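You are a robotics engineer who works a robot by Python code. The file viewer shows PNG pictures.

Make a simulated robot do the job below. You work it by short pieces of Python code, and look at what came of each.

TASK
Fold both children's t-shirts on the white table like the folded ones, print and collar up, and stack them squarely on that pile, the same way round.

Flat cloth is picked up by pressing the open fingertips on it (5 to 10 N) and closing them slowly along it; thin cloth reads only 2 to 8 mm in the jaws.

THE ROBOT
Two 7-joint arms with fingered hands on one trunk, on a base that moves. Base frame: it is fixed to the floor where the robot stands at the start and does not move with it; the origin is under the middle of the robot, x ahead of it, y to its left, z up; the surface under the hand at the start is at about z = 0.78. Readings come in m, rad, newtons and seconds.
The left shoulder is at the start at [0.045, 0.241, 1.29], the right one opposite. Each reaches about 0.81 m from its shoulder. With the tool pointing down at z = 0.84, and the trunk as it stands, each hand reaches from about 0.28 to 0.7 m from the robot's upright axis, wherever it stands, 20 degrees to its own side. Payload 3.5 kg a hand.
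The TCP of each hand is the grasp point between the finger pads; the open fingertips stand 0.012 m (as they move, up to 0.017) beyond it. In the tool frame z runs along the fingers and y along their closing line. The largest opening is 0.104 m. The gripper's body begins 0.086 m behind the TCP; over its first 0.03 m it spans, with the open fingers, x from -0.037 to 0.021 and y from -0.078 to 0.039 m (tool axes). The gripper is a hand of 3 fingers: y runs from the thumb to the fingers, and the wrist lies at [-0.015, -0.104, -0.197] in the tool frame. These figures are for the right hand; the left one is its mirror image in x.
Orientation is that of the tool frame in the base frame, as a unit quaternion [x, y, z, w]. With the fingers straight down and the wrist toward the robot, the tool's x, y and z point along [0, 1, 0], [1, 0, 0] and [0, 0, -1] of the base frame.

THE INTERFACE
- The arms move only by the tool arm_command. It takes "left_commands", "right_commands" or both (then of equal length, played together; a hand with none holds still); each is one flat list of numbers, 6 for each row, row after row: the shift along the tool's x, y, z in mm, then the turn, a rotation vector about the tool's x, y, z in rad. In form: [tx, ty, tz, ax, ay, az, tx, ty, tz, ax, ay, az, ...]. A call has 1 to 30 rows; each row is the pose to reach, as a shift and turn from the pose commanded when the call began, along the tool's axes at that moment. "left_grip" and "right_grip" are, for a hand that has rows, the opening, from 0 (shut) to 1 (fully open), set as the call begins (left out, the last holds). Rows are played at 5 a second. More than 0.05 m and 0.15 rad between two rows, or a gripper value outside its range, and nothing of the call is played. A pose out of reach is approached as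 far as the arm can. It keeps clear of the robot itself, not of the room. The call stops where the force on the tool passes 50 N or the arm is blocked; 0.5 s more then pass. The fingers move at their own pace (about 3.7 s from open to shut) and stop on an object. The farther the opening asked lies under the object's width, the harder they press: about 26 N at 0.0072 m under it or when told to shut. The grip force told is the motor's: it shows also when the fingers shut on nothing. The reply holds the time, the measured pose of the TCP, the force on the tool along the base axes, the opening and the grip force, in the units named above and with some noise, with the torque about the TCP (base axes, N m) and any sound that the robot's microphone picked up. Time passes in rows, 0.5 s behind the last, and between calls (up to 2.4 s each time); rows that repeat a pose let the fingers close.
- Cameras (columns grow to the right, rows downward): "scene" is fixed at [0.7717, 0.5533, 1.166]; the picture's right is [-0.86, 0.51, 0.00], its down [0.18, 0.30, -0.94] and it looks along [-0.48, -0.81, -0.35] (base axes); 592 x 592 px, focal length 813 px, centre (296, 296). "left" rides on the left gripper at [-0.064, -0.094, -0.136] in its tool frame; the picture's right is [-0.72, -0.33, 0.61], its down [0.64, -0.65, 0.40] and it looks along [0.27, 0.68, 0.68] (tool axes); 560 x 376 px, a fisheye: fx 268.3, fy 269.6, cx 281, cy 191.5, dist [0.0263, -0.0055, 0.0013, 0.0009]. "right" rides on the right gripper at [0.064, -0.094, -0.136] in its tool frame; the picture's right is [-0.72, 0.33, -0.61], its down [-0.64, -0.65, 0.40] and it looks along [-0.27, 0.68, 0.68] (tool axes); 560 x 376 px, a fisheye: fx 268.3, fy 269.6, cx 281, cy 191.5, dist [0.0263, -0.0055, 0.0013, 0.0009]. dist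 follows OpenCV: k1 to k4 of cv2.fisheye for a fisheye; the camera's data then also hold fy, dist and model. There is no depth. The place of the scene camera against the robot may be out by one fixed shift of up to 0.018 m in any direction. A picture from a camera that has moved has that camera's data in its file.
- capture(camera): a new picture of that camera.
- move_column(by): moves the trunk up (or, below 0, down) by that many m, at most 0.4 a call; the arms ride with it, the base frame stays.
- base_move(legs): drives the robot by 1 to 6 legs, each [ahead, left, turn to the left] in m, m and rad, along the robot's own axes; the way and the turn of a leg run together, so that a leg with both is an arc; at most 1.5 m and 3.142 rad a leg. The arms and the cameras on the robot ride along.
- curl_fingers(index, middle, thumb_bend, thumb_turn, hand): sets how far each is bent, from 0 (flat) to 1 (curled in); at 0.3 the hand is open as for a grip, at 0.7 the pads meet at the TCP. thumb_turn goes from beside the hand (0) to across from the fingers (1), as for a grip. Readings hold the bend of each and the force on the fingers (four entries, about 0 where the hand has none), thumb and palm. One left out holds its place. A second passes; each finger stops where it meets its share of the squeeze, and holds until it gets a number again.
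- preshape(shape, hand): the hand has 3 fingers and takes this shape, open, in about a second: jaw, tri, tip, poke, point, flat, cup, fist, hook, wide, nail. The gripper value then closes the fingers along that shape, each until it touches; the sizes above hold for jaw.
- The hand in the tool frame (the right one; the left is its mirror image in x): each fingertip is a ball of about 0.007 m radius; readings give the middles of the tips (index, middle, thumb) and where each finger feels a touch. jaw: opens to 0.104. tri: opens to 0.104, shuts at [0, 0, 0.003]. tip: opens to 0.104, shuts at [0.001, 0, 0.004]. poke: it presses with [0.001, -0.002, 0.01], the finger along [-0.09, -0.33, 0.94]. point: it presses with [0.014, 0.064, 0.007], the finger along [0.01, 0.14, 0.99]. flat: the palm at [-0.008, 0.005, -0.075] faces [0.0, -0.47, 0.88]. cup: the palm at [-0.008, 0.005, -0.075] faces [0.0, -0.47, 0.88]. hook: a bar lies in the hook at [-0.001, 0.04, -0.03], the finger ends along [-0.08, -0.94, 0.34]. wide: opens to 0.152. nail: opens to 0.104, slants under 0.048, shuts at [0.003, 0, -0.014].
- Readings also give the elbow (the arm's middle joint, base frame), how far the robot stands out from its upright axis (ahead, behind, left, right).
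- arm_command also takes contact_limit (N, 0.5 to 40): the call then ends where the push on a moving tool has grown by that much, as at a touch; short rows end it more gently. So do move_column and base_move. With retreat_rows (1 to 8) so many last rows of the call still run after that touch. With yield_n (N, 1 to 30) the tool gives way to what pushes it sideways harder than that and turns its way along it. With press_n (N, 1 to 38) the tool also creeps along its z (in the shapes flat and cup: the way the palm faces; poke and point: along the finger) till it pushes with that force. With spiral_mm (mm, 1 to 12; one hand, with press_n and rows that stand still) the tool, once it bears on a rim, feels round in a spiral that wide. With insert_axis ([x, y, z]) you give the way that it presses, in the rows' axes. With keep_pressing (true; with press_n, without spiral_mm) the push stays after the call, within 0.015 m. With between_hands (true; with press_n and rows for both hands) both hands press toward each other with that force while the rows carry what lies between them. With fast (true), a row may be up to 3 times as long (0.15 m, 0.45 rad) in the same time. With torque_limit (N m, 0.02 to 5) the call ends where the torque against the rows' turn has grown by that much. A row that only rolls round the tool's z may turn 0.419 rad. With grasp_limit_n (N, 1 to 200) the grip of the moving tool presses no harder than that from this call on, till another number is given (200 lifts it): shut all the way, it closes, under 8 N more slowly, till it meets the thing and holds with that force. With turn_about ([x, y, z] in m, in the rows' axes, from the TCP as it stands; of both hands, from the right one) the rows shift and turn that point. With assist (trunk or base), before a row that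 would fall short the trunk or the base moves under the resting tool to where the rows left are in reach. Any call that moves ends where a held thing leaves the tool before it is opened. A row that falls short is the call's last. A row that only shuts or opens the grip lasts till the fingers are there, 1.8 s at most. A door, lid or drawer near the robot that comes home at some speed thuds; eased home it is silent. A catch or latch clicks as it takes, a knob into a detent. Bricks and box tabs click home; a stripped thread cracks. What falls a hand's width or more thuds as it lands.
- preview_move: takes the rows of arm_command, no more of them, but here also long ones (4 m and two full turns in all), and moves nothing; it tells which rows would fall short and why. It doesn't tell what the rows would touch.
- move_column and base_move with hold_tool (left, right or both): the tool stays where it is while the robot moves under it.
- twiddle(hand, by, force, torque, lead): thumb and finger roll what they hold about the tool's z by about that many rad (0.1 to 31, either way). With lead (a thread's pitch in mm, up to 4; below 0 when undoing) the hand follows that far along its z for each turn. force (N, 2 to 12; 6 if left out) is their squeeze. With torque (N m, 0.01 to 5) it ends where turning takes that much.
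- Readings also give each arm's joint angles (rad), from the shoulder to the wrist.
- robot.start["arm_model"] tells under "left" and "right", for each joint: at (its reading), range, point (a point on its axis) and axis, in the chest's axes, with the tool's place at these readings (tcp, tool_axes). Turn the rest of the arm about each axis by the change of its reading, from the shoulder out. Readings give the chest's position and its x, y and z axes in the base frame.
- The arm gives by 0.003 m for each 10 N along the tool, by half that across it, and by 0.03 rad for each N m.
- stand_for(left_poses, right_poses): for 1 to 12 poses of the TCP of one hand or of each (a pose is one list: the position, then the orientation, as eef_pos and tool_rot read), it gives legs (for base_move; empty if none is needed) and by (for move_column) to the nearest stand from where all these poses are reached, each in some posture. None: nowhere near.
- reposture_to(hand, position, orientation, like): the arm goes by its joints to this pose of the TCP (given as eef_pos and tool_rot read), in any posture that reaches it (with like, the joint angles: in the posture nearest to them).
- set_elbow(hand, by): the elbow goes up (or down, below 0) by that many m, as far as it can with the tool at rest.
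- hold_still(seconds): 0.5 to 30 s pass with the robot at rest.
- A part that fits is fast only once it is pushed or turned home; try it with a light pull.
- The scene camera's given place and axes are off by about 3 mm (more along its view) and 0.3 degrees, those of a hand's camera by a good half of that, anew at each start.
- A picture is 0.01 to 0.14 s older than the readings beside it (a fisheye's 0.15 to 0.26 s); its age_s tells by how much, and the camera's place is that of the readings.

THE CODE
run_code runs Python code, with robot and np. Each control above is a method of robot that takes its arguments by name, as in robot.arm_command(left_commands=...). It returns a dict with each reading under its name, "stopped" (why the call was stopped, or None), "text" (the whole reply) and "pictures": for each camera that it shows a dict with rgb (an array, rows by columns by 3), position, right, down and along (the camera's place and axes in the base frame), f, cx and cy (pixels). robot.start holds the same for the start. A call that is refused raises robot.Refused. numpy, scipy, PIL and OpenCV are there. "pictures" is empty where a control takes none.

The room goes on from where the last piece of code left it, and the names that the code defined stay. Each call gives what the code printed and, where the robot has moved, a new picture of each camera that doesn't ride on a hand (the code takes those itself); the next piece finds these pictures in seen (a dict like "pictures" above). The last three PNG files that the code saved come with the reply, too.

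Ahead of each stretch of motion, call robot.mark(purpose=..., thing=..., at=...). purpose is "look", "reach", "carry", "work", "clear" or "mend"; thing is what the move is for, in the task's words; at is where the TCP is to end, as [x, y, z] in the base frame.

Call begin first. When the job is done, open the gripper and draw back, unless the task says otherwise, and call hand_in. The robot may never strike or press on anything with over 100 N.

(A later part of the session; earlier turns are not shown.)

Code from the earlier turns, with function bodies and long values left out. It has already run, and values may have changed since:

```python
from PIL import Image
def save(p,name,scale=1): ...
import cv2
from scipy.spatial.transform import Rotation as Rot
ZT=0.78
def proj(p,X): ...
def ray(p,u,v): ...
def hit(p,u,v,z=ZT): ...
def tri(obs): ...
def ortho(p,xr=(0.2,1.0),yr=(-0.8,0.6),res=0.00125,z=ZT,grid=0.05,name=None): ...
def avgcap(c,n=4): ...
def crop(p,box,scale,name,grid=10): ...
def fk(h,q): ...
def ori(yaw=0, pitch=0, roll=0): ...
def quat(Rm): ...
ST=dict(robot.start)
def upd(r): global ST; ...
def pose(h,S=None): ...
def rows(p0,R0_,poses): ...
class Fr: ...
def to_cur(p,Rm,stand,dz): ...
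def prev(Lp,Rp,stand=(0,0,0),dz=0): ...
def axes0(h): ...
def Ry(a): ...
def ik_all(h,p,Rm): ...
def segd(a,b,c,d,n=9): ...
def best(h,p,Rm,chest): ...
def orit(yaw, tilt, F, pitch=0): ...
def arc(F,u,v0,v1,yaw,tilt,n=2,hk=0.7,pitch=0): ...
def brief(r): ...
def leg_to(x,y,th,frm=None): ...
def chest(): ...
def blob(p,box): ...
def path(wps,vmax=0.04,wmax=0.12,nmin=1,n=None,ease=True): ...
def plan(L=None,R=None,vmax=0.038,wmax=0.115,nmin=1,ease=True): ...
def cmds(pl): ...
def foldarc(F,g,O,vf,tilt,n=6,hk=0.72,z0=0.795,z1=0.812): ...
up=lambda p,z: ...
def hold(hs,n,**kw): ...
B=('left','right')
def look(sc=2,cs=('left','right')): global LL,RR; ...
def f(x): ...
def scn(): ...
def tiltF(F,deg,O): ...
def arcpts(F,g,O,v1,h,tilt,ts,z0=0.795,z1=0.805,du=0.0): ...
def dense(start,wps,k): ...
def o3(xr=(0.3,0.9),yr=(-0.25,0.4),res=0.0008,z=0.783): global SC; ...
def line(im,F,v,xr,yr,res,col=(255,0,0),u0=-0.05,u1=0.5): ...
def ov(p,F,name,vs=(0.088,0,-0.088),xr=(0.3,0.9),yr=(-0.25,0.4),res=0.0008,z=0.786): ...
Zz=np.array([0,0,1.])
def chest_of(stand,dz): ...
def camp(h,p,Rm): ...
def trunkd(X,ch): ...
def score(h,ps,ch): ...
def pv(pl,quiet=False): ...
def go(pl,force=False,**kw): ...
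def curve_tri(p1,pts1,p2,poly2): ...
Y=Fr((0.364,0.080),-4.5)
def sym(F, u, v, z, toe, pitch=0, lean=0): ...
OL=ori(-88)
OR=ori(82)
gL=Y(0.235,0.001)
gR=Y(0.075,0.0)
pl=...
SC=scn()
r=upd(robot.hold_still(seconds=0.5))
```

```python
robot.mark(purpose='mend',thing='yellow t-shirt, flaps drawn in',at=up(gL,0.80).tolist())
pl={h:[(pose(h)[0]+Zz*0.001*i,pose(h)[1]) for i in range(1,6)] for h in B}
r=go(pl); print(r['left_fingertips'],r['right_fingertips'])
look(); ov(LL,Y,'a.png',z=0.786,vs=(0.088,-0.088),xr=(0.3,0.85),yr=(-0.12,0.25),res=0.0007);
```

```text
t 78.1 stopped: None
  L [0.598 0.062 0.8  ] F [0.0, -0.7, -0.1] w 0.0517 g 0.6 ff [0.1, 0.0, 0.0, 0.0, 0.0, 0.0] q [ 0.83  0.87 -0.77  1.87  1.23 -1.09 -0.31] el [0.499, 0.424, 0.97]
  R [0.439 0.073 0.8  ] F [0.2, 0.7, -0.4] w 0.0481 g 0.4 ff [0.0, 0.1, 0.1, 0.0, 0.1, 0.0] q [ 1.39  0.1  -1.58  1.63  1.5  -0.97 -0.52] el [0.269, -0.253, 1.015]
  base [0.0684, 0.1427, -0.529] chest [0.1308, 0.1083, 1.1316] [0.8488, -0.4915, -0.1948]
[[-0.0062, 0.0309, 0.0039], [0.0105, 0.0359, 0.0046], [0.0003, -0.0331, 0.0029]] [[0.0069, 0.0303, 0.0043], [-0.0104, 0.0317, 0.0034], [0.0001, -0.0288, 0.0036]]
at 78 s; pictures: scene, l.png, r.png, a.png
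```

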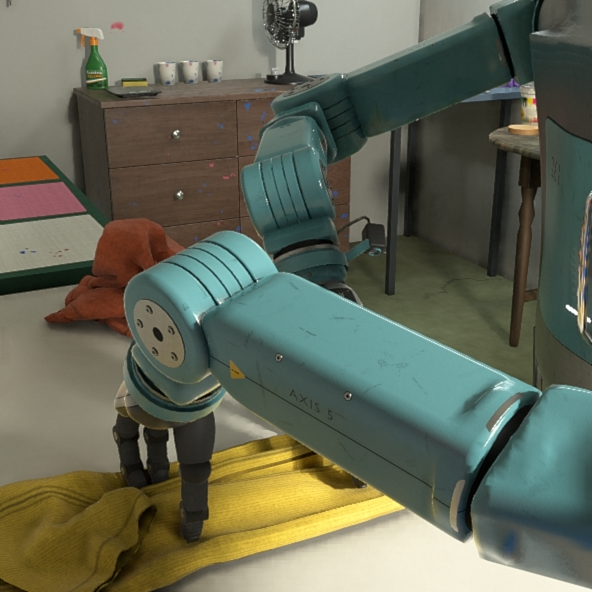

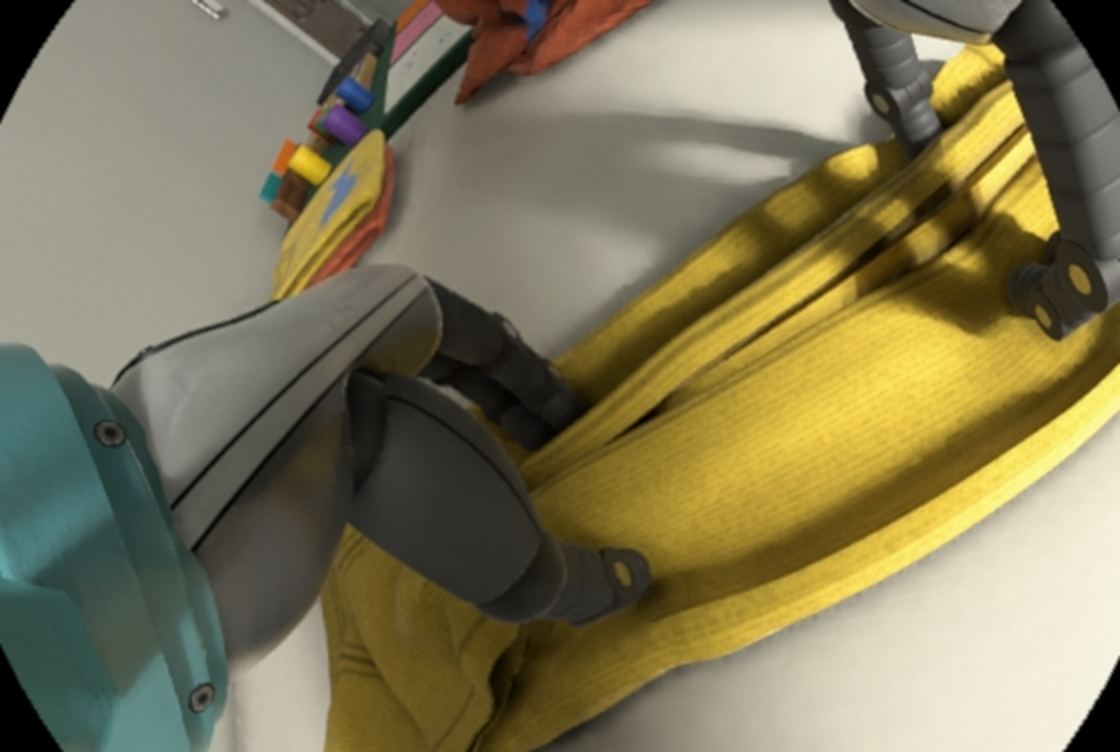

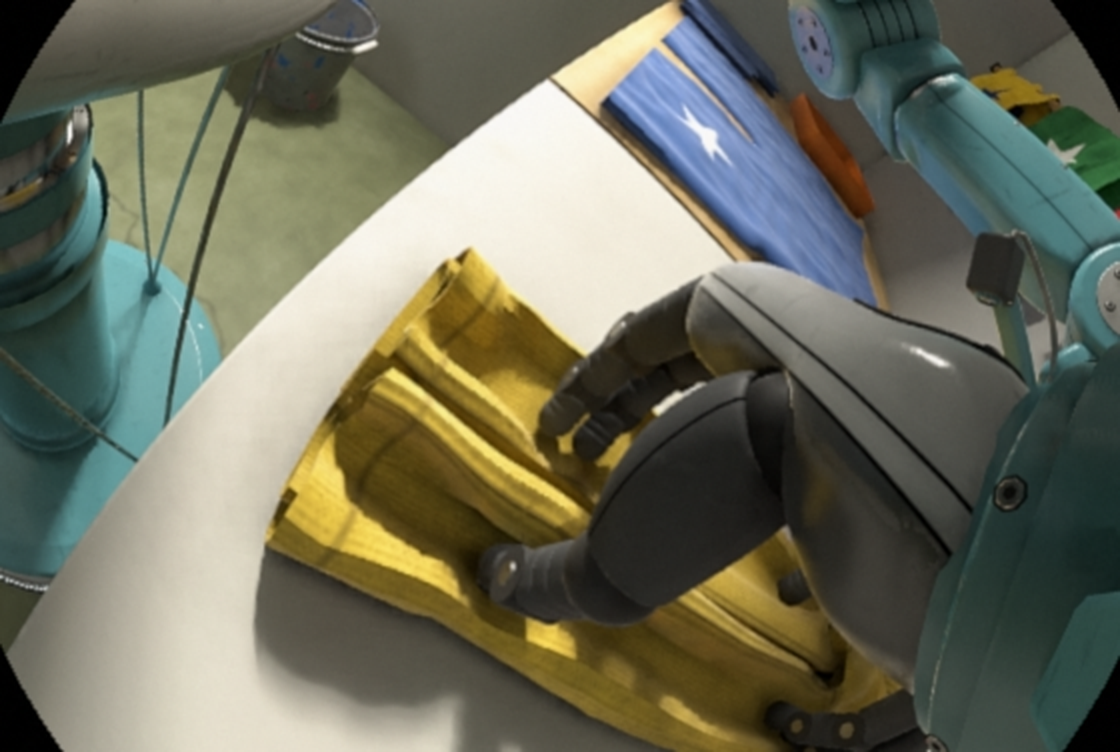

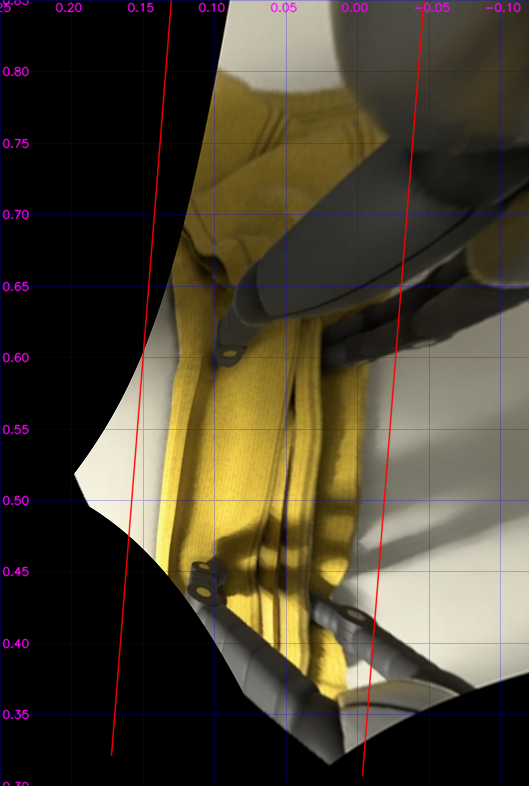

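```python
r=hold(B,2,left_grip=0.88,right_grip=0.88); print(r['left_fingertips'],r['right_fingertips'])
look(); ov(LL,Y,'a.png',z=0.786,vs=(0.088,-0.088),xr=(0.3,0.85),yr=(-0.12,0.25),res=0.0007);
```

```text
t 79.2 stopped: None
  L [0.598 0.062 0.8  ] F [0.1, -0.5, -0.1] w 0.093 g 0.1 ff [0.0, 0.0, 0.1, 0.1, 0.0, 0.0] q [ 0.83  0.87 -0.77  1.87  1.23 -1.09 -0.31] el [0.499, 0.424, 0.97]
  R [0.439 0.073 0.8  ] F [0.2, 0.6, -0.4] w 0.0898 g 0.1 ff [0.0, 0.0, 0.0, 0.0, 0.0, 0.0] q [ 1.39  0.1  -1.58  1.63  1.5  -0.97 -0.52] el [0.269, -0.253, 1.015]
  base [0.0684, 0.1427, -0.529] chest [0.1308, 0.1084, 1.1316] [0.8488, -0.4915, -0.1948]
[[-0.0065, 0.0533, 0.0038], [0.0115, 0.0515, 0.0034], [-0.0002, -0.0541, 0.0028]] [[0.006, 0.052, 0.0038], [-0.0109, 0.0524, 0.0034], [0.0001, -0.054, 0.0019]]
at 79 s; pictures: scene, l.png, r.png, a.png
```

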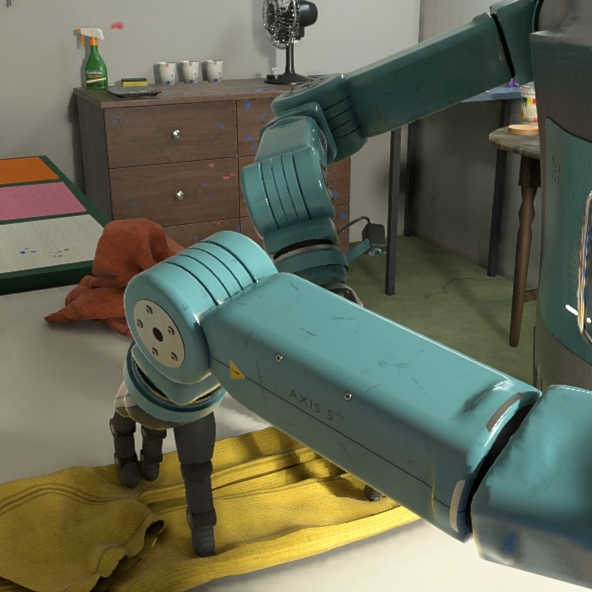

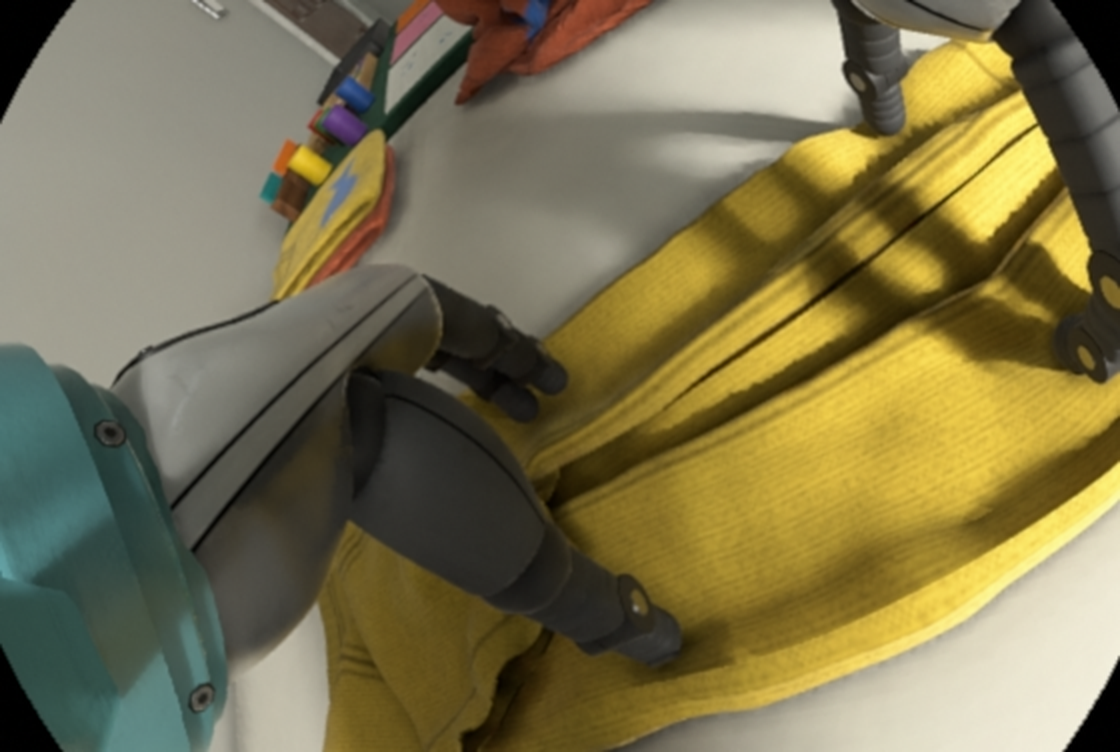

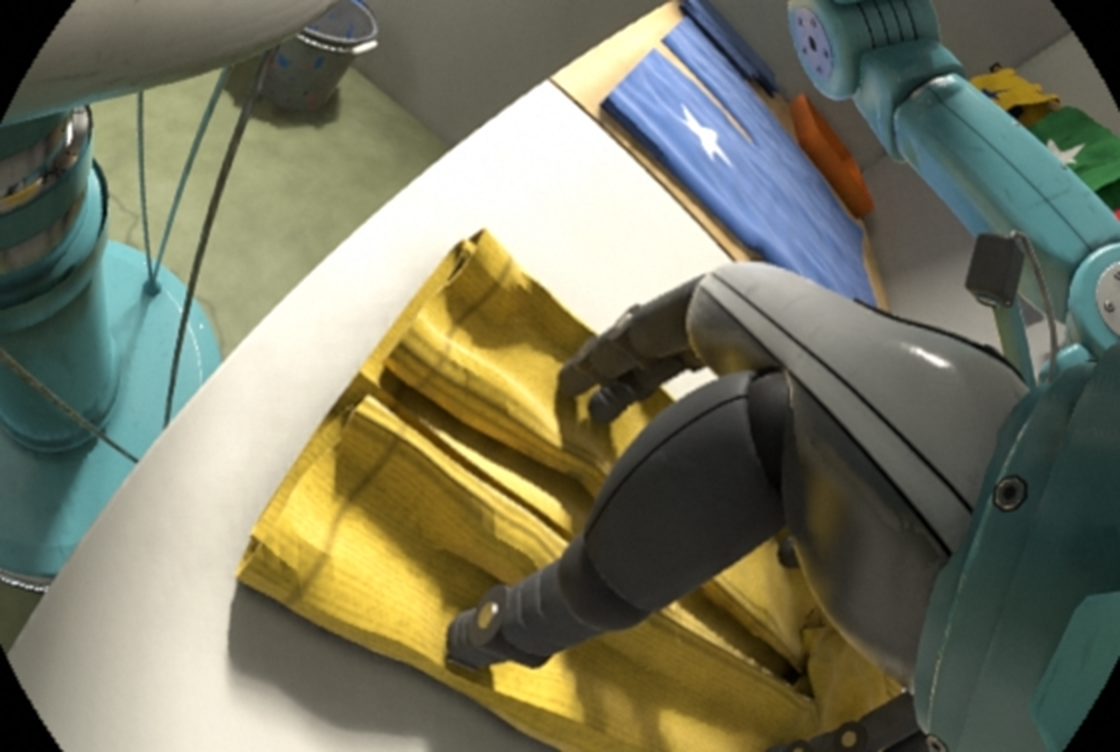

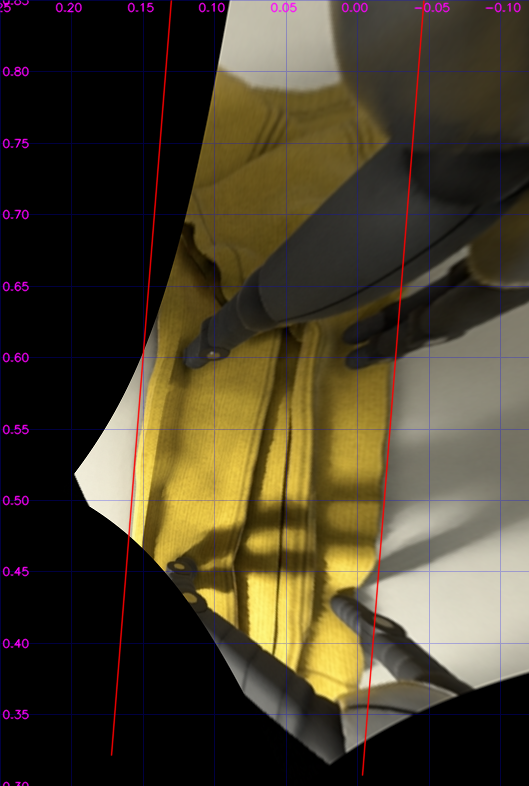

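```python
robot.mark(purpose='clear',thing='yellow t-shirt',at=[0.62,0.03,0.91])
pL,OLn=pose('left'); pR,ORn=pose('right')
Lw=[(pL,OLn)]*2; Rw=[(pR,ORn)]*2
a=path([(pL,OLn),(pL+0.035*Zz,OLn),(np.array([0.63,0.03,0.92]),ori(-55))],vmax=0.03,n=11); b=path([(pR,ORn),(pR+0.035*Zz,ORn),(np.array([0.47,-0.10,0.92]),ori(28))],n=11)
r=go({'left':Lw+a,'right':Rw+b},left_grip=1.0,right_grip=1.0)
robot.mark(purpose='reach',thing='yellow t-shirt, shoulder corners',at=[0.775,0.10,0.795])
r=upd(robot.base_move(legs=[leg_to(0.095,0.10,-4.5)])); brief(r)
look(cs=()); SC=scn()
ov(LL,Y,'a.png',z=0.786,vs=(0.088,-0.088),xr=(0.3,0.85),yr=(-0.12,0.25),res=0.0007); ov(RR,Y,'b.png',z=0.786,vs=(0.088,-0.088),xr=(0.3,0.85),yr=(-0.12,0.25),res=0.0007);ov(SC,Y,'c.png',z=0.786,vs=(0.088,-0.088),xr=(0.3,0.85),yr=(-0.12,0.25),res=0.0007);
```

```text
t 83.0 stopped: None
  L [0.63 0.03 0.92] F [-0.6, -0.1, -0.3] w 0.0998 g 0.2 ff [0.0, 0.1, 0.0, 0.0, 0.0, 0.0] q [ 1.1   0.74 -0.74  1.99  0.92 -1.48  0.47] el [0.535, 0.372, 0.998]
  R [ 0.47  -0.1    0.919] F [0.1, 0.1, -0.5] w 0.1037 g 0.0 ff [0.0, 0.1, 0.1, 0.0, 0.0, 0.0] q [ 1.59  0.56 -1.4   2.    1.19 -1.11  0.46] el [0.19, -0.361, 1.083]
  base [0.0684, 0.1427, -0.529] chest [0.1311, 0.1083, 1.1309] [0.8487, -0.4914, -0.1954]
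t 84.8 stopped: None
  L [0.652 0.239 0.921] F [0.5, -0.3, 0.1] w 0.0998 g 0.1 ff [0.0, 0.0, 0.1, 0.1, 0.0, 0.0] q [ 1.1   0.74 -0.74  1.99  0.92 -1.48  0.47] el [0.419, 0.508, 0.998]
  R [0.563 0.053 0.92 ] F [-0.1, 0.7, 0.5] w 0.1037 g 0.1 ff [0.0, 0.0, 0.0, 0.1, 0.0, 0.1] q [ 1.59  0.56 -1.4   2.    1.19 -1.11  0.45] el [0.423, -0.302, 1.084]
  base [0.0972, 0.1036, -0.083] chest [0.1671, 0.0958, 1.131] [0.9775, -0.0794, -0.1952]
at 85 s; pictures: scene, a.png, b.png, c.png
```

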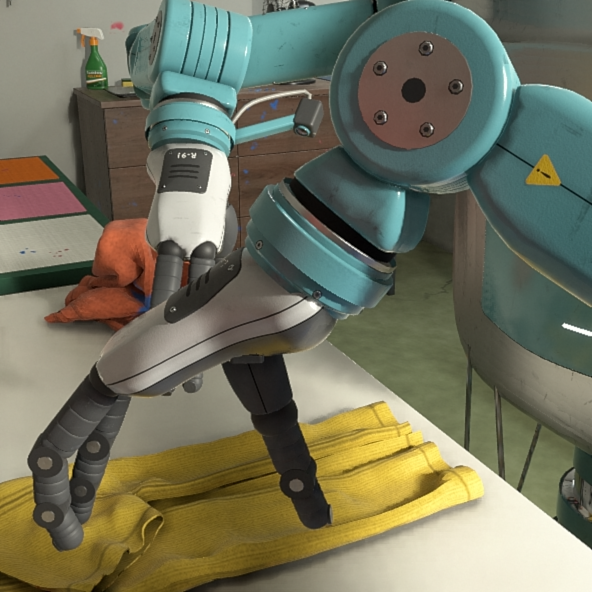

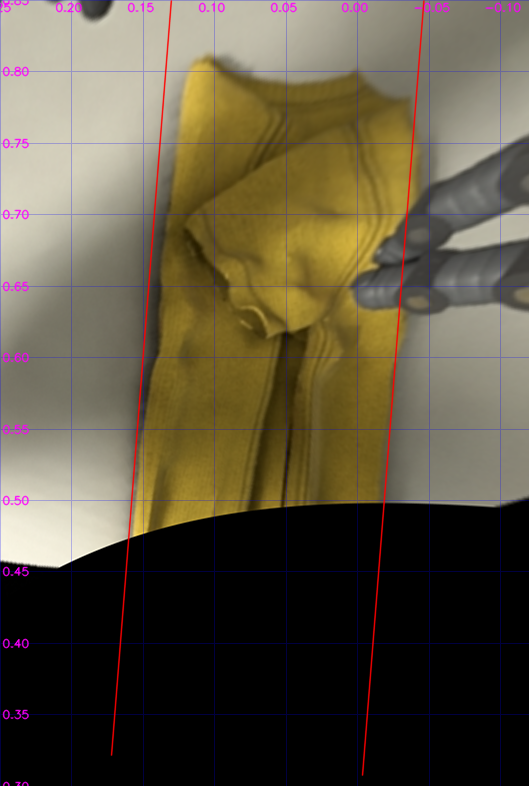

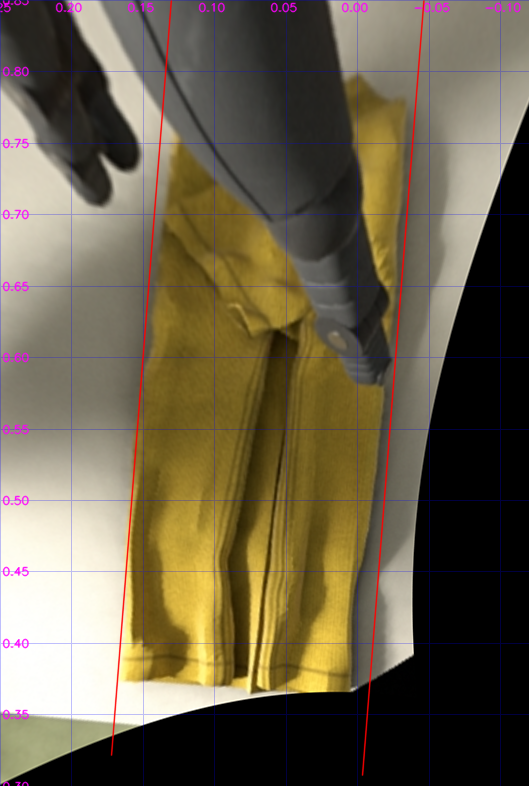

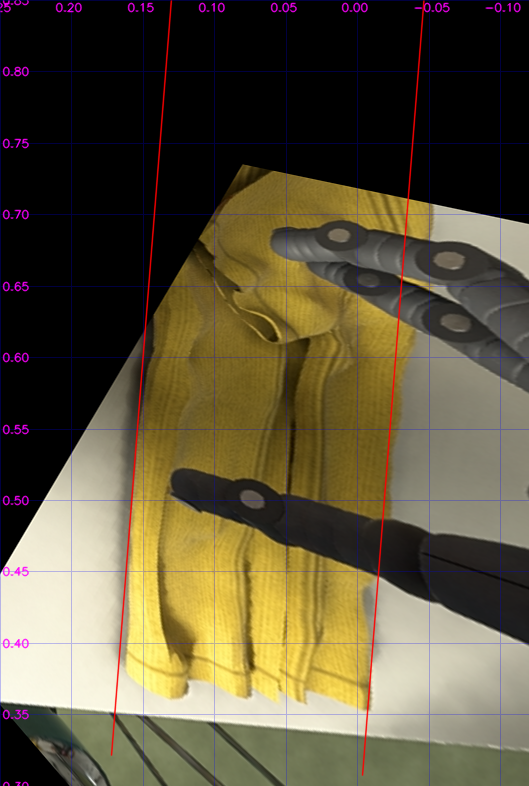

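```python
OL=ori(-33); OR=ori(24)
gL=np.array([0.772,0.101,ZT]); gR=np.array([0.760,-0.013,ZT])
pl=plan(L=[(np.array([0.755,0.135,0.87]),OL),(up(gL,0.83),OL),(up(gL,0.812),OL)],R=[(np.array([0.72,-0.02,0.88]),OR),(up(gR,0.83),OR),(up(gR,0.812),OR)],vmax=0.024)
print(len(pl['left']))
r=go(pl,left_grip=0.33,right_grip=0.33)
look()
```

```text
13
t 87.8 stopped: None
  L [0.772 0.101 0.811] F [-0.1, -0.2, 0.4] w 0.0337 g 0.0 ff [0.0, 0.0, 0.0, 0.1, 0.1, 0.0] q [ 1.22  0.18 -0.93  1.08  0.73 -1.09  0.19] el [0.474, 0.344, 0.986]
  R [ 0.76  -0.013  0.812] F [0.2, 1.1, -0.3] w 0.035 g 0.1 ff [0.1, 0.0, 0.1, 0.0, 0.1, 0.1] q [ 1.46  0.3  -1.42  1.12  1.05 -0.88  0.39] el [0.445, -0.231, 1.04]
  base [0.0973, 0.1036, -0.083] chest [0.1673, 0.0959, 1.1309] [0.9775, -0.079, -0.1954]
at 88 s; pictures: scene, l.png, r.png
```

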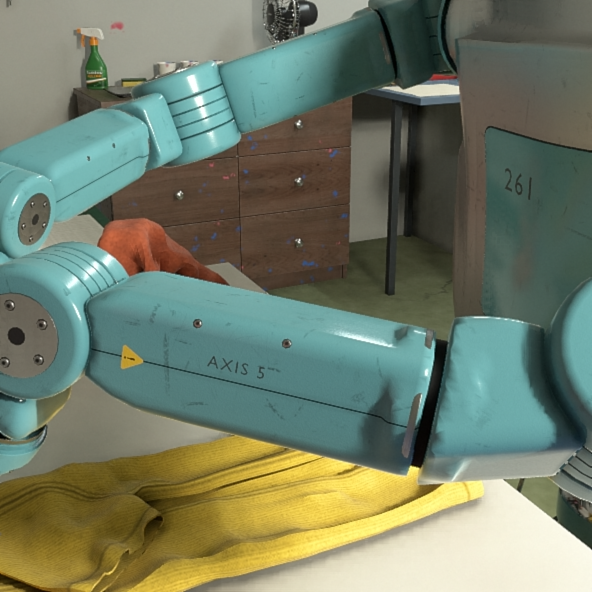

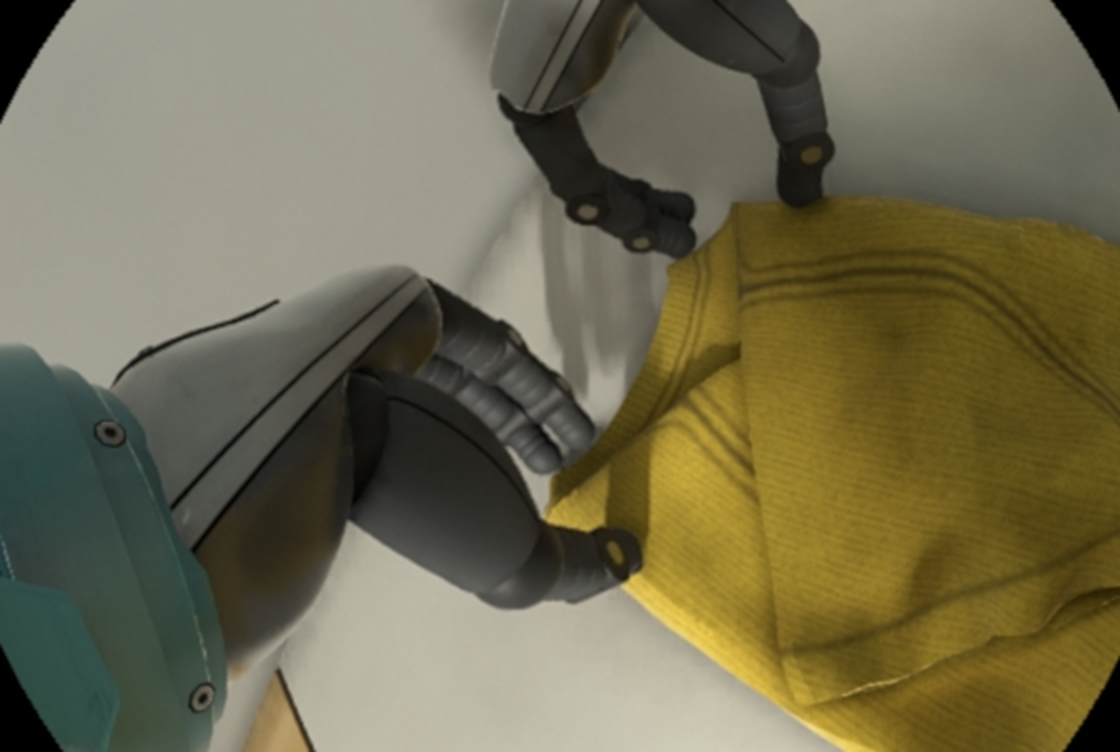

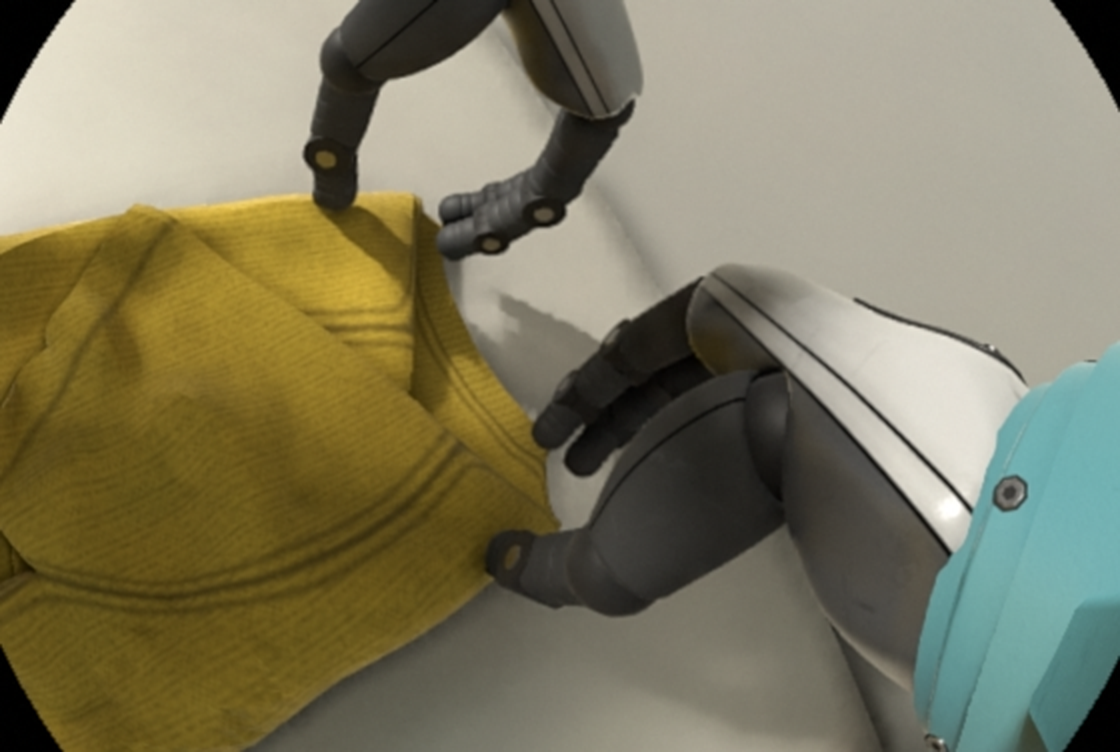

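```python
def tips(h,p=None,Rm=None,S=None):
    S=S or ST; p0,R0_=pose(h,S); p=p0 if p is None else p; Rm=R0_ if Rm is None else Rm
    return np.array(S[h+'_fingertips'])@Rm.T+p
def ovt(p,pts,name,xr,yr,res=0.0004,z=0.786,grid=0.02):
    im=ortho(p,xr=xr,yr=yr,res=res,z=z,grid=grid)
    for X in pts: cv2.circle(im,(int((yr[1]-X[1])/res),int((xr[1]-X[0])/res)),int(0.007/res),(255,0,0),1,cv2.LINE_AA)
    if name: Image.fromarray(im).save(name)
    return im
T=np.r_[tips('left'),tips('right')]
Image.fromarray(np.hstack([ovt(LL,T,None,(0.68,0.84),(-0.06,0.16)),ovt(RR,T,None,(0.68,0.84),(-0.06,0.16))])).save('a.png')
```

```text
at 88 s; pictures: a.png
```

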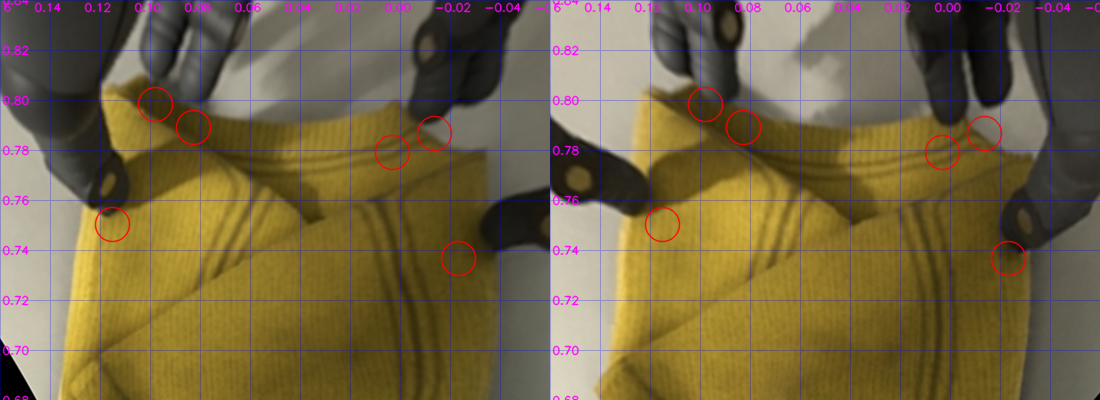

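```python
gL=np.array([0.765,0.101,ZT]); gR=np.array([0.752,-0.011,ZT])
r=go({'left':[(up(gL,0.808),OL),(up(gL,0.798),OL)],'right':[(up(gR,0.808),OR),(up(gR,0.798),OR)]})
r=hold(B,3,press_n=7)
r=hold(B,3,press_n=7,left_grip=0,right_grip=0)
look()
```

```text
t 88.6 stopped: None
  L [0.765 0.101 0.798] F [0.0, -1.2, 1.0] w 0.0337 g 0.1 ff [0.0, 0.0, 0.0, 0.0, 0.0, 0.0] q [ 1.19  0.19 -0.93  1.12  0.71 -1.07  0.21] el [0.469, 0.348, 0.976]
  R [ 0.752 -0.011  0.798] F [0.1, 0.6, 0.4] w 0.035 g 0.0 ff [0.1, 0.0, 0.1, 0.0, 0.1, 0.0] q [ 1.43  0.31 -1.43  1.14  1.01 -0.87  0.43] el [0.441, -0.234, 1.032]
  base [0.0973, 0.1036, -0.083] chest [0.1671, 0.0959, 1.1309] [0.9776, -0.079, -0.1952]
t 89.5 stopped: None
  L [0.765 0.101 0.796] F [-0.6, -0.5, 5.9] w 0.0337 g 0.1 ff [0.0, 0.0, 0.1, 0.0, 0.0, 0.0] q [ 1.18  0.19 -0.93  1.11  0.7  -1.06  0.21] el [0.468, 0.347, 0.976]
  R [ 0.752 -0.011  0.795] F [-0.3, -0.1, 6.4] w 0.0355 g 0.1 ff [0.0, 0.1, 0.0, 0.0, 0.0, 0.0] q [ 1.42  0.31 -1.42  1.13  1.01 -0.86  0.42] el [0.441, -0.232, 1.031]
  base [0.0973, 0.1036, -0.083] chest [0.1663, 0.096, 1.1311] [0.9777, -0.0791, -0.1943]
t 92.3 stopped: None
  L [0.765 0.1   0.795] F [-1.1, -0.4, 8.0] w 0.0 g 26.6 ff [0.0, 0.0, 0.0, 0.0, 0.0, 0.0] q [ 1.18  0.19 -0.93  1.1   0.7  -1.05  0.21] el [0.468, 0.346, 0.976]
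  R [ 0.752 -0.009  0.795] F [-0.6, 1.4, 6.4] w 0.0 g 26.0 ff [0.0, 0.0, 0.0, 0.0, 0.0, 0.0] q [ 1.42  0.31 -1.42  1.13  1.01 -0.86  0.42] el [0.441, -0.232, 1.03]
  base [0.0973, 0.1036, -0.083] chest [0.166, 0.0961, 1.1311] [0.9778, -0.079, -0.1941]
at 92 s; pictures: scene, l.png, r.png
```

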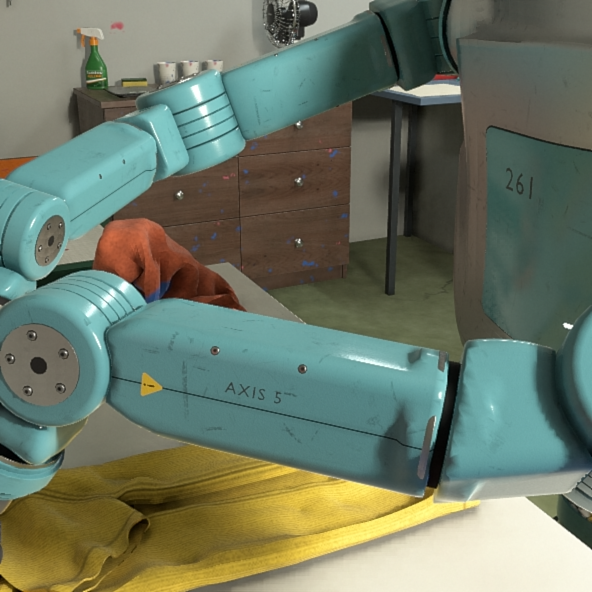

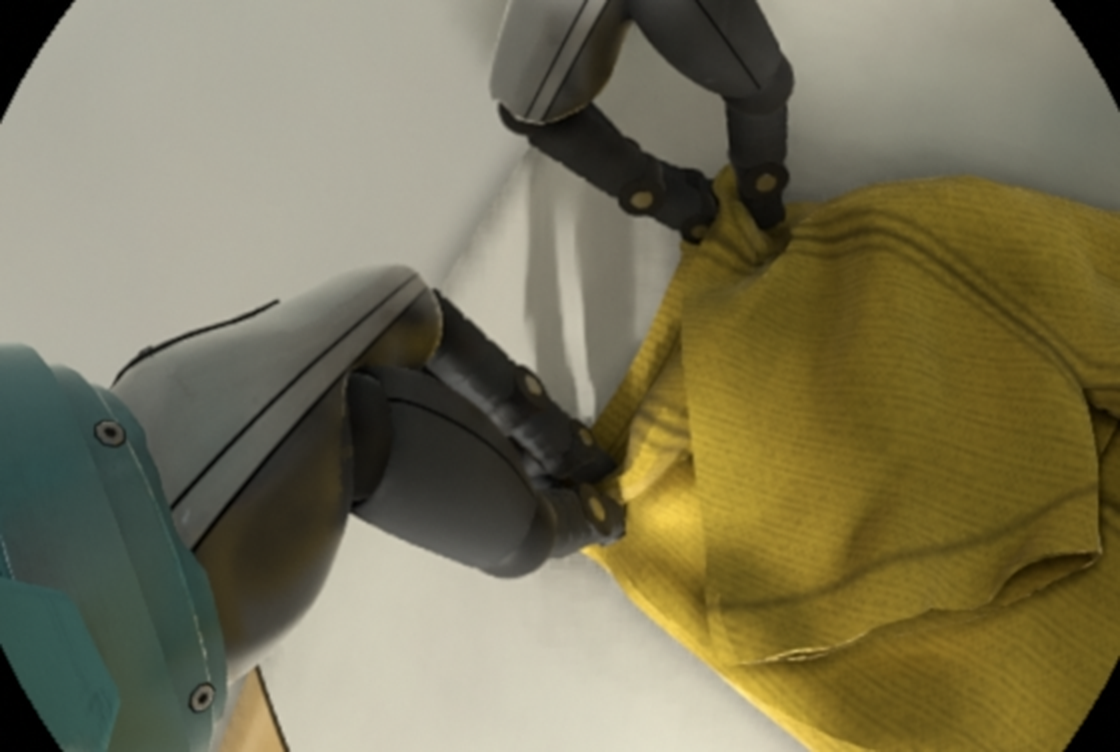

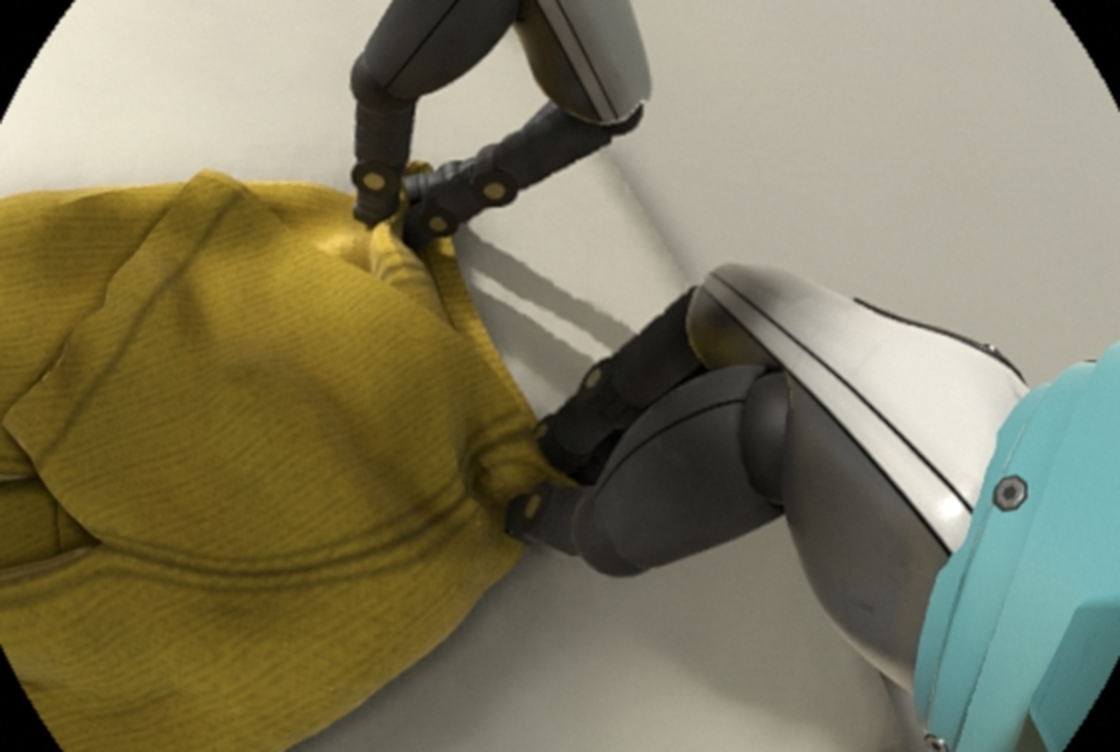

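```python
V=np.r_[Y.v,0]; U=np.r_[Y.u,0]
def pitchF(F,deg,O): return Rot.from_rotvec(np.r_[F.v,0]*np.radians(-deg)).as_matrix()@O
def both(fn): return {h:fn(h) for h in B}
G={'left':up(gL,0.795),'right':up(gR,0.795)}; O={'left':OL,'right':OR}
print([round(score('left',[sym(Y,u,0.057,z,30,p)[0]],chest_of((-0.063,0.116,-4.7),0.16)),2) for u,z,p in [(0.14,0.94,20),(0.055,0.82,35),(0.0,0.82,35)]])
robot.mark(purpose='work',thing='yellow t-shirt, fold the collar half over onto the hem',at=Y(0.055,0.057,0.815).tolist())
pl=both(lambda h:path([pose(h)]+[(G[h]-du*U+dz*Zz,pitchF(Y,p,O[h])) for du,dz,p in [(0.008,0.025,2),(0.028,0.065,6),(0.058,0.11,11),(0.095,0.145,16)]],n=11))
r=go(pl)
look()
```

```text
[np.float64(0.48), np.float64(0.29), np.float64(0.16)]
t 95.0 stopped: None
  L [0.671 0.109 0.936] F [0.1, -1.7, 0.0] w 0.0 g 26.2 ff [0.0, 0.0, 0.1, 0.0, 0.0, 0.0] q [ 1.14  0.42 -0.91  1.97  0.48 -1.44  0.56] el [0.455, 0.416, 0.9751]
  R [ 0.657 -0.004  0.935] F [1.0, 1.6, -1.0] w 0.0 g 26.2 ff [0.1, 0.0, 0.1, 0.1, 0.0, 0.0] q [ 1.52  0.6  -1.37  2.    0.64 -1.23  0.9 ] el [0.412, -0.313, 1.068]
  base [0.0973, 0.1036, -0.083] chest [0.1675, 0.0958, 1.1312] [0.9775, -0.079, -0.1954]
at 95 s; pictures: scene, l.png, r.png
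```

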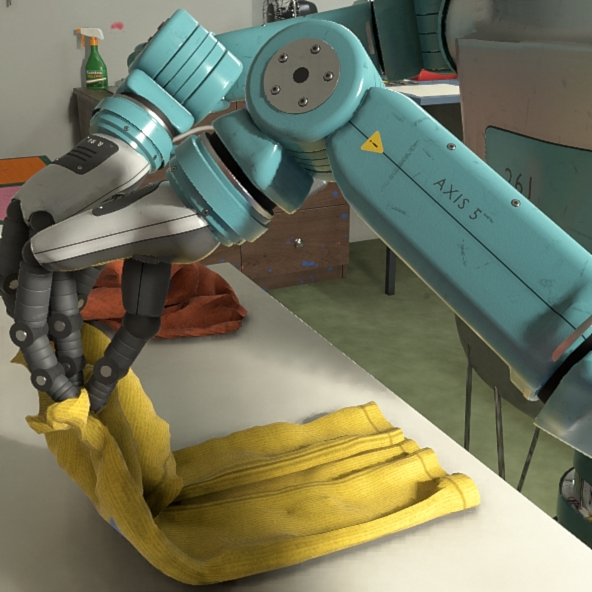

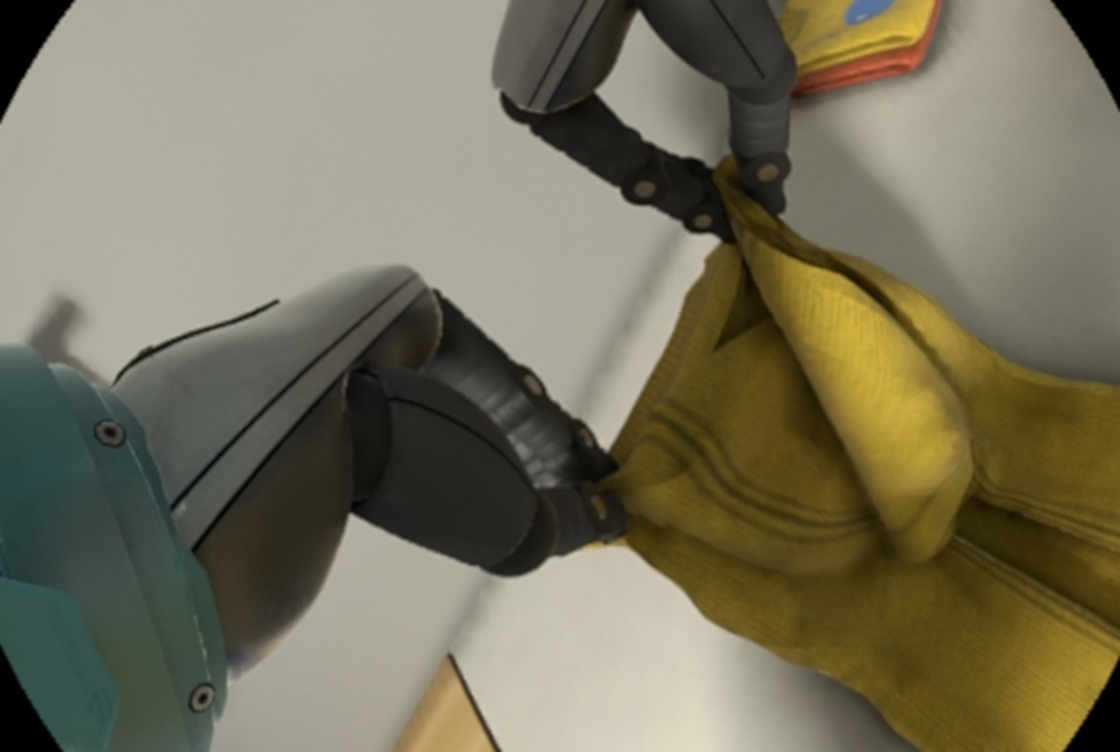

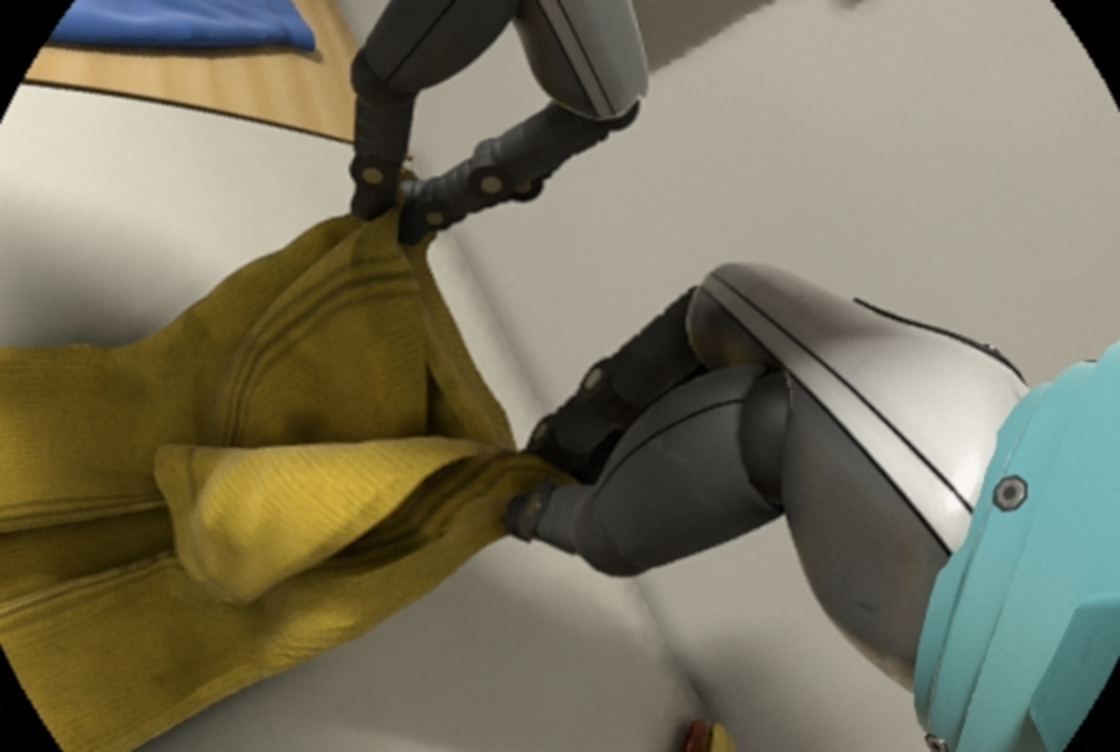

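```python
r=upd(robot.base_move(legs=[[-0.16,0.0,0.0]])); brief(r)
look(); SC=scn(); ov(SC,Y,'a.png',z=0.786,vs=(0.082,-0.082),xr=(0.3,0.85),yr=(-0.12,0.25),res=0.0007);
print(Y.inv(pose('left')[0]),Y.inv(pose('right')[0]))
```

```text
t 97.7 stopped: None
  L [0.512 0.122 0.936] F [-0.2, -1.3, 0.3] w 0.0 g 26.0 ff [0.1, 0.0, 0.1, 0.0, 0.0, 0.0] q [ 1.14  0.42 -0.91  1.97  0.48 -1.44  0.56] el [0.297, 0.428, 0.975]
  R [0.499 0.009 0.935] F [0.2, 1.5, -0.2] w 0.0 g 25.9 ff [0.0, 0.0, 0.1, 0.0, 0.0, 0.0] q [ 1.52  0.6  -1.37  2.    0.64 -1.23  0.9 ] el [0.254, -0.301, 1.068]
  base [-0.0633, 0.1159, -0.081] chest [0.0084, 0.1087, 1.1313] [0.9777, -0.0791, -0.1947]
[0.145 0.053] [ 0.14  -0.061]
at 98 s; pictures: scene, l.png, r.png, a.png
```

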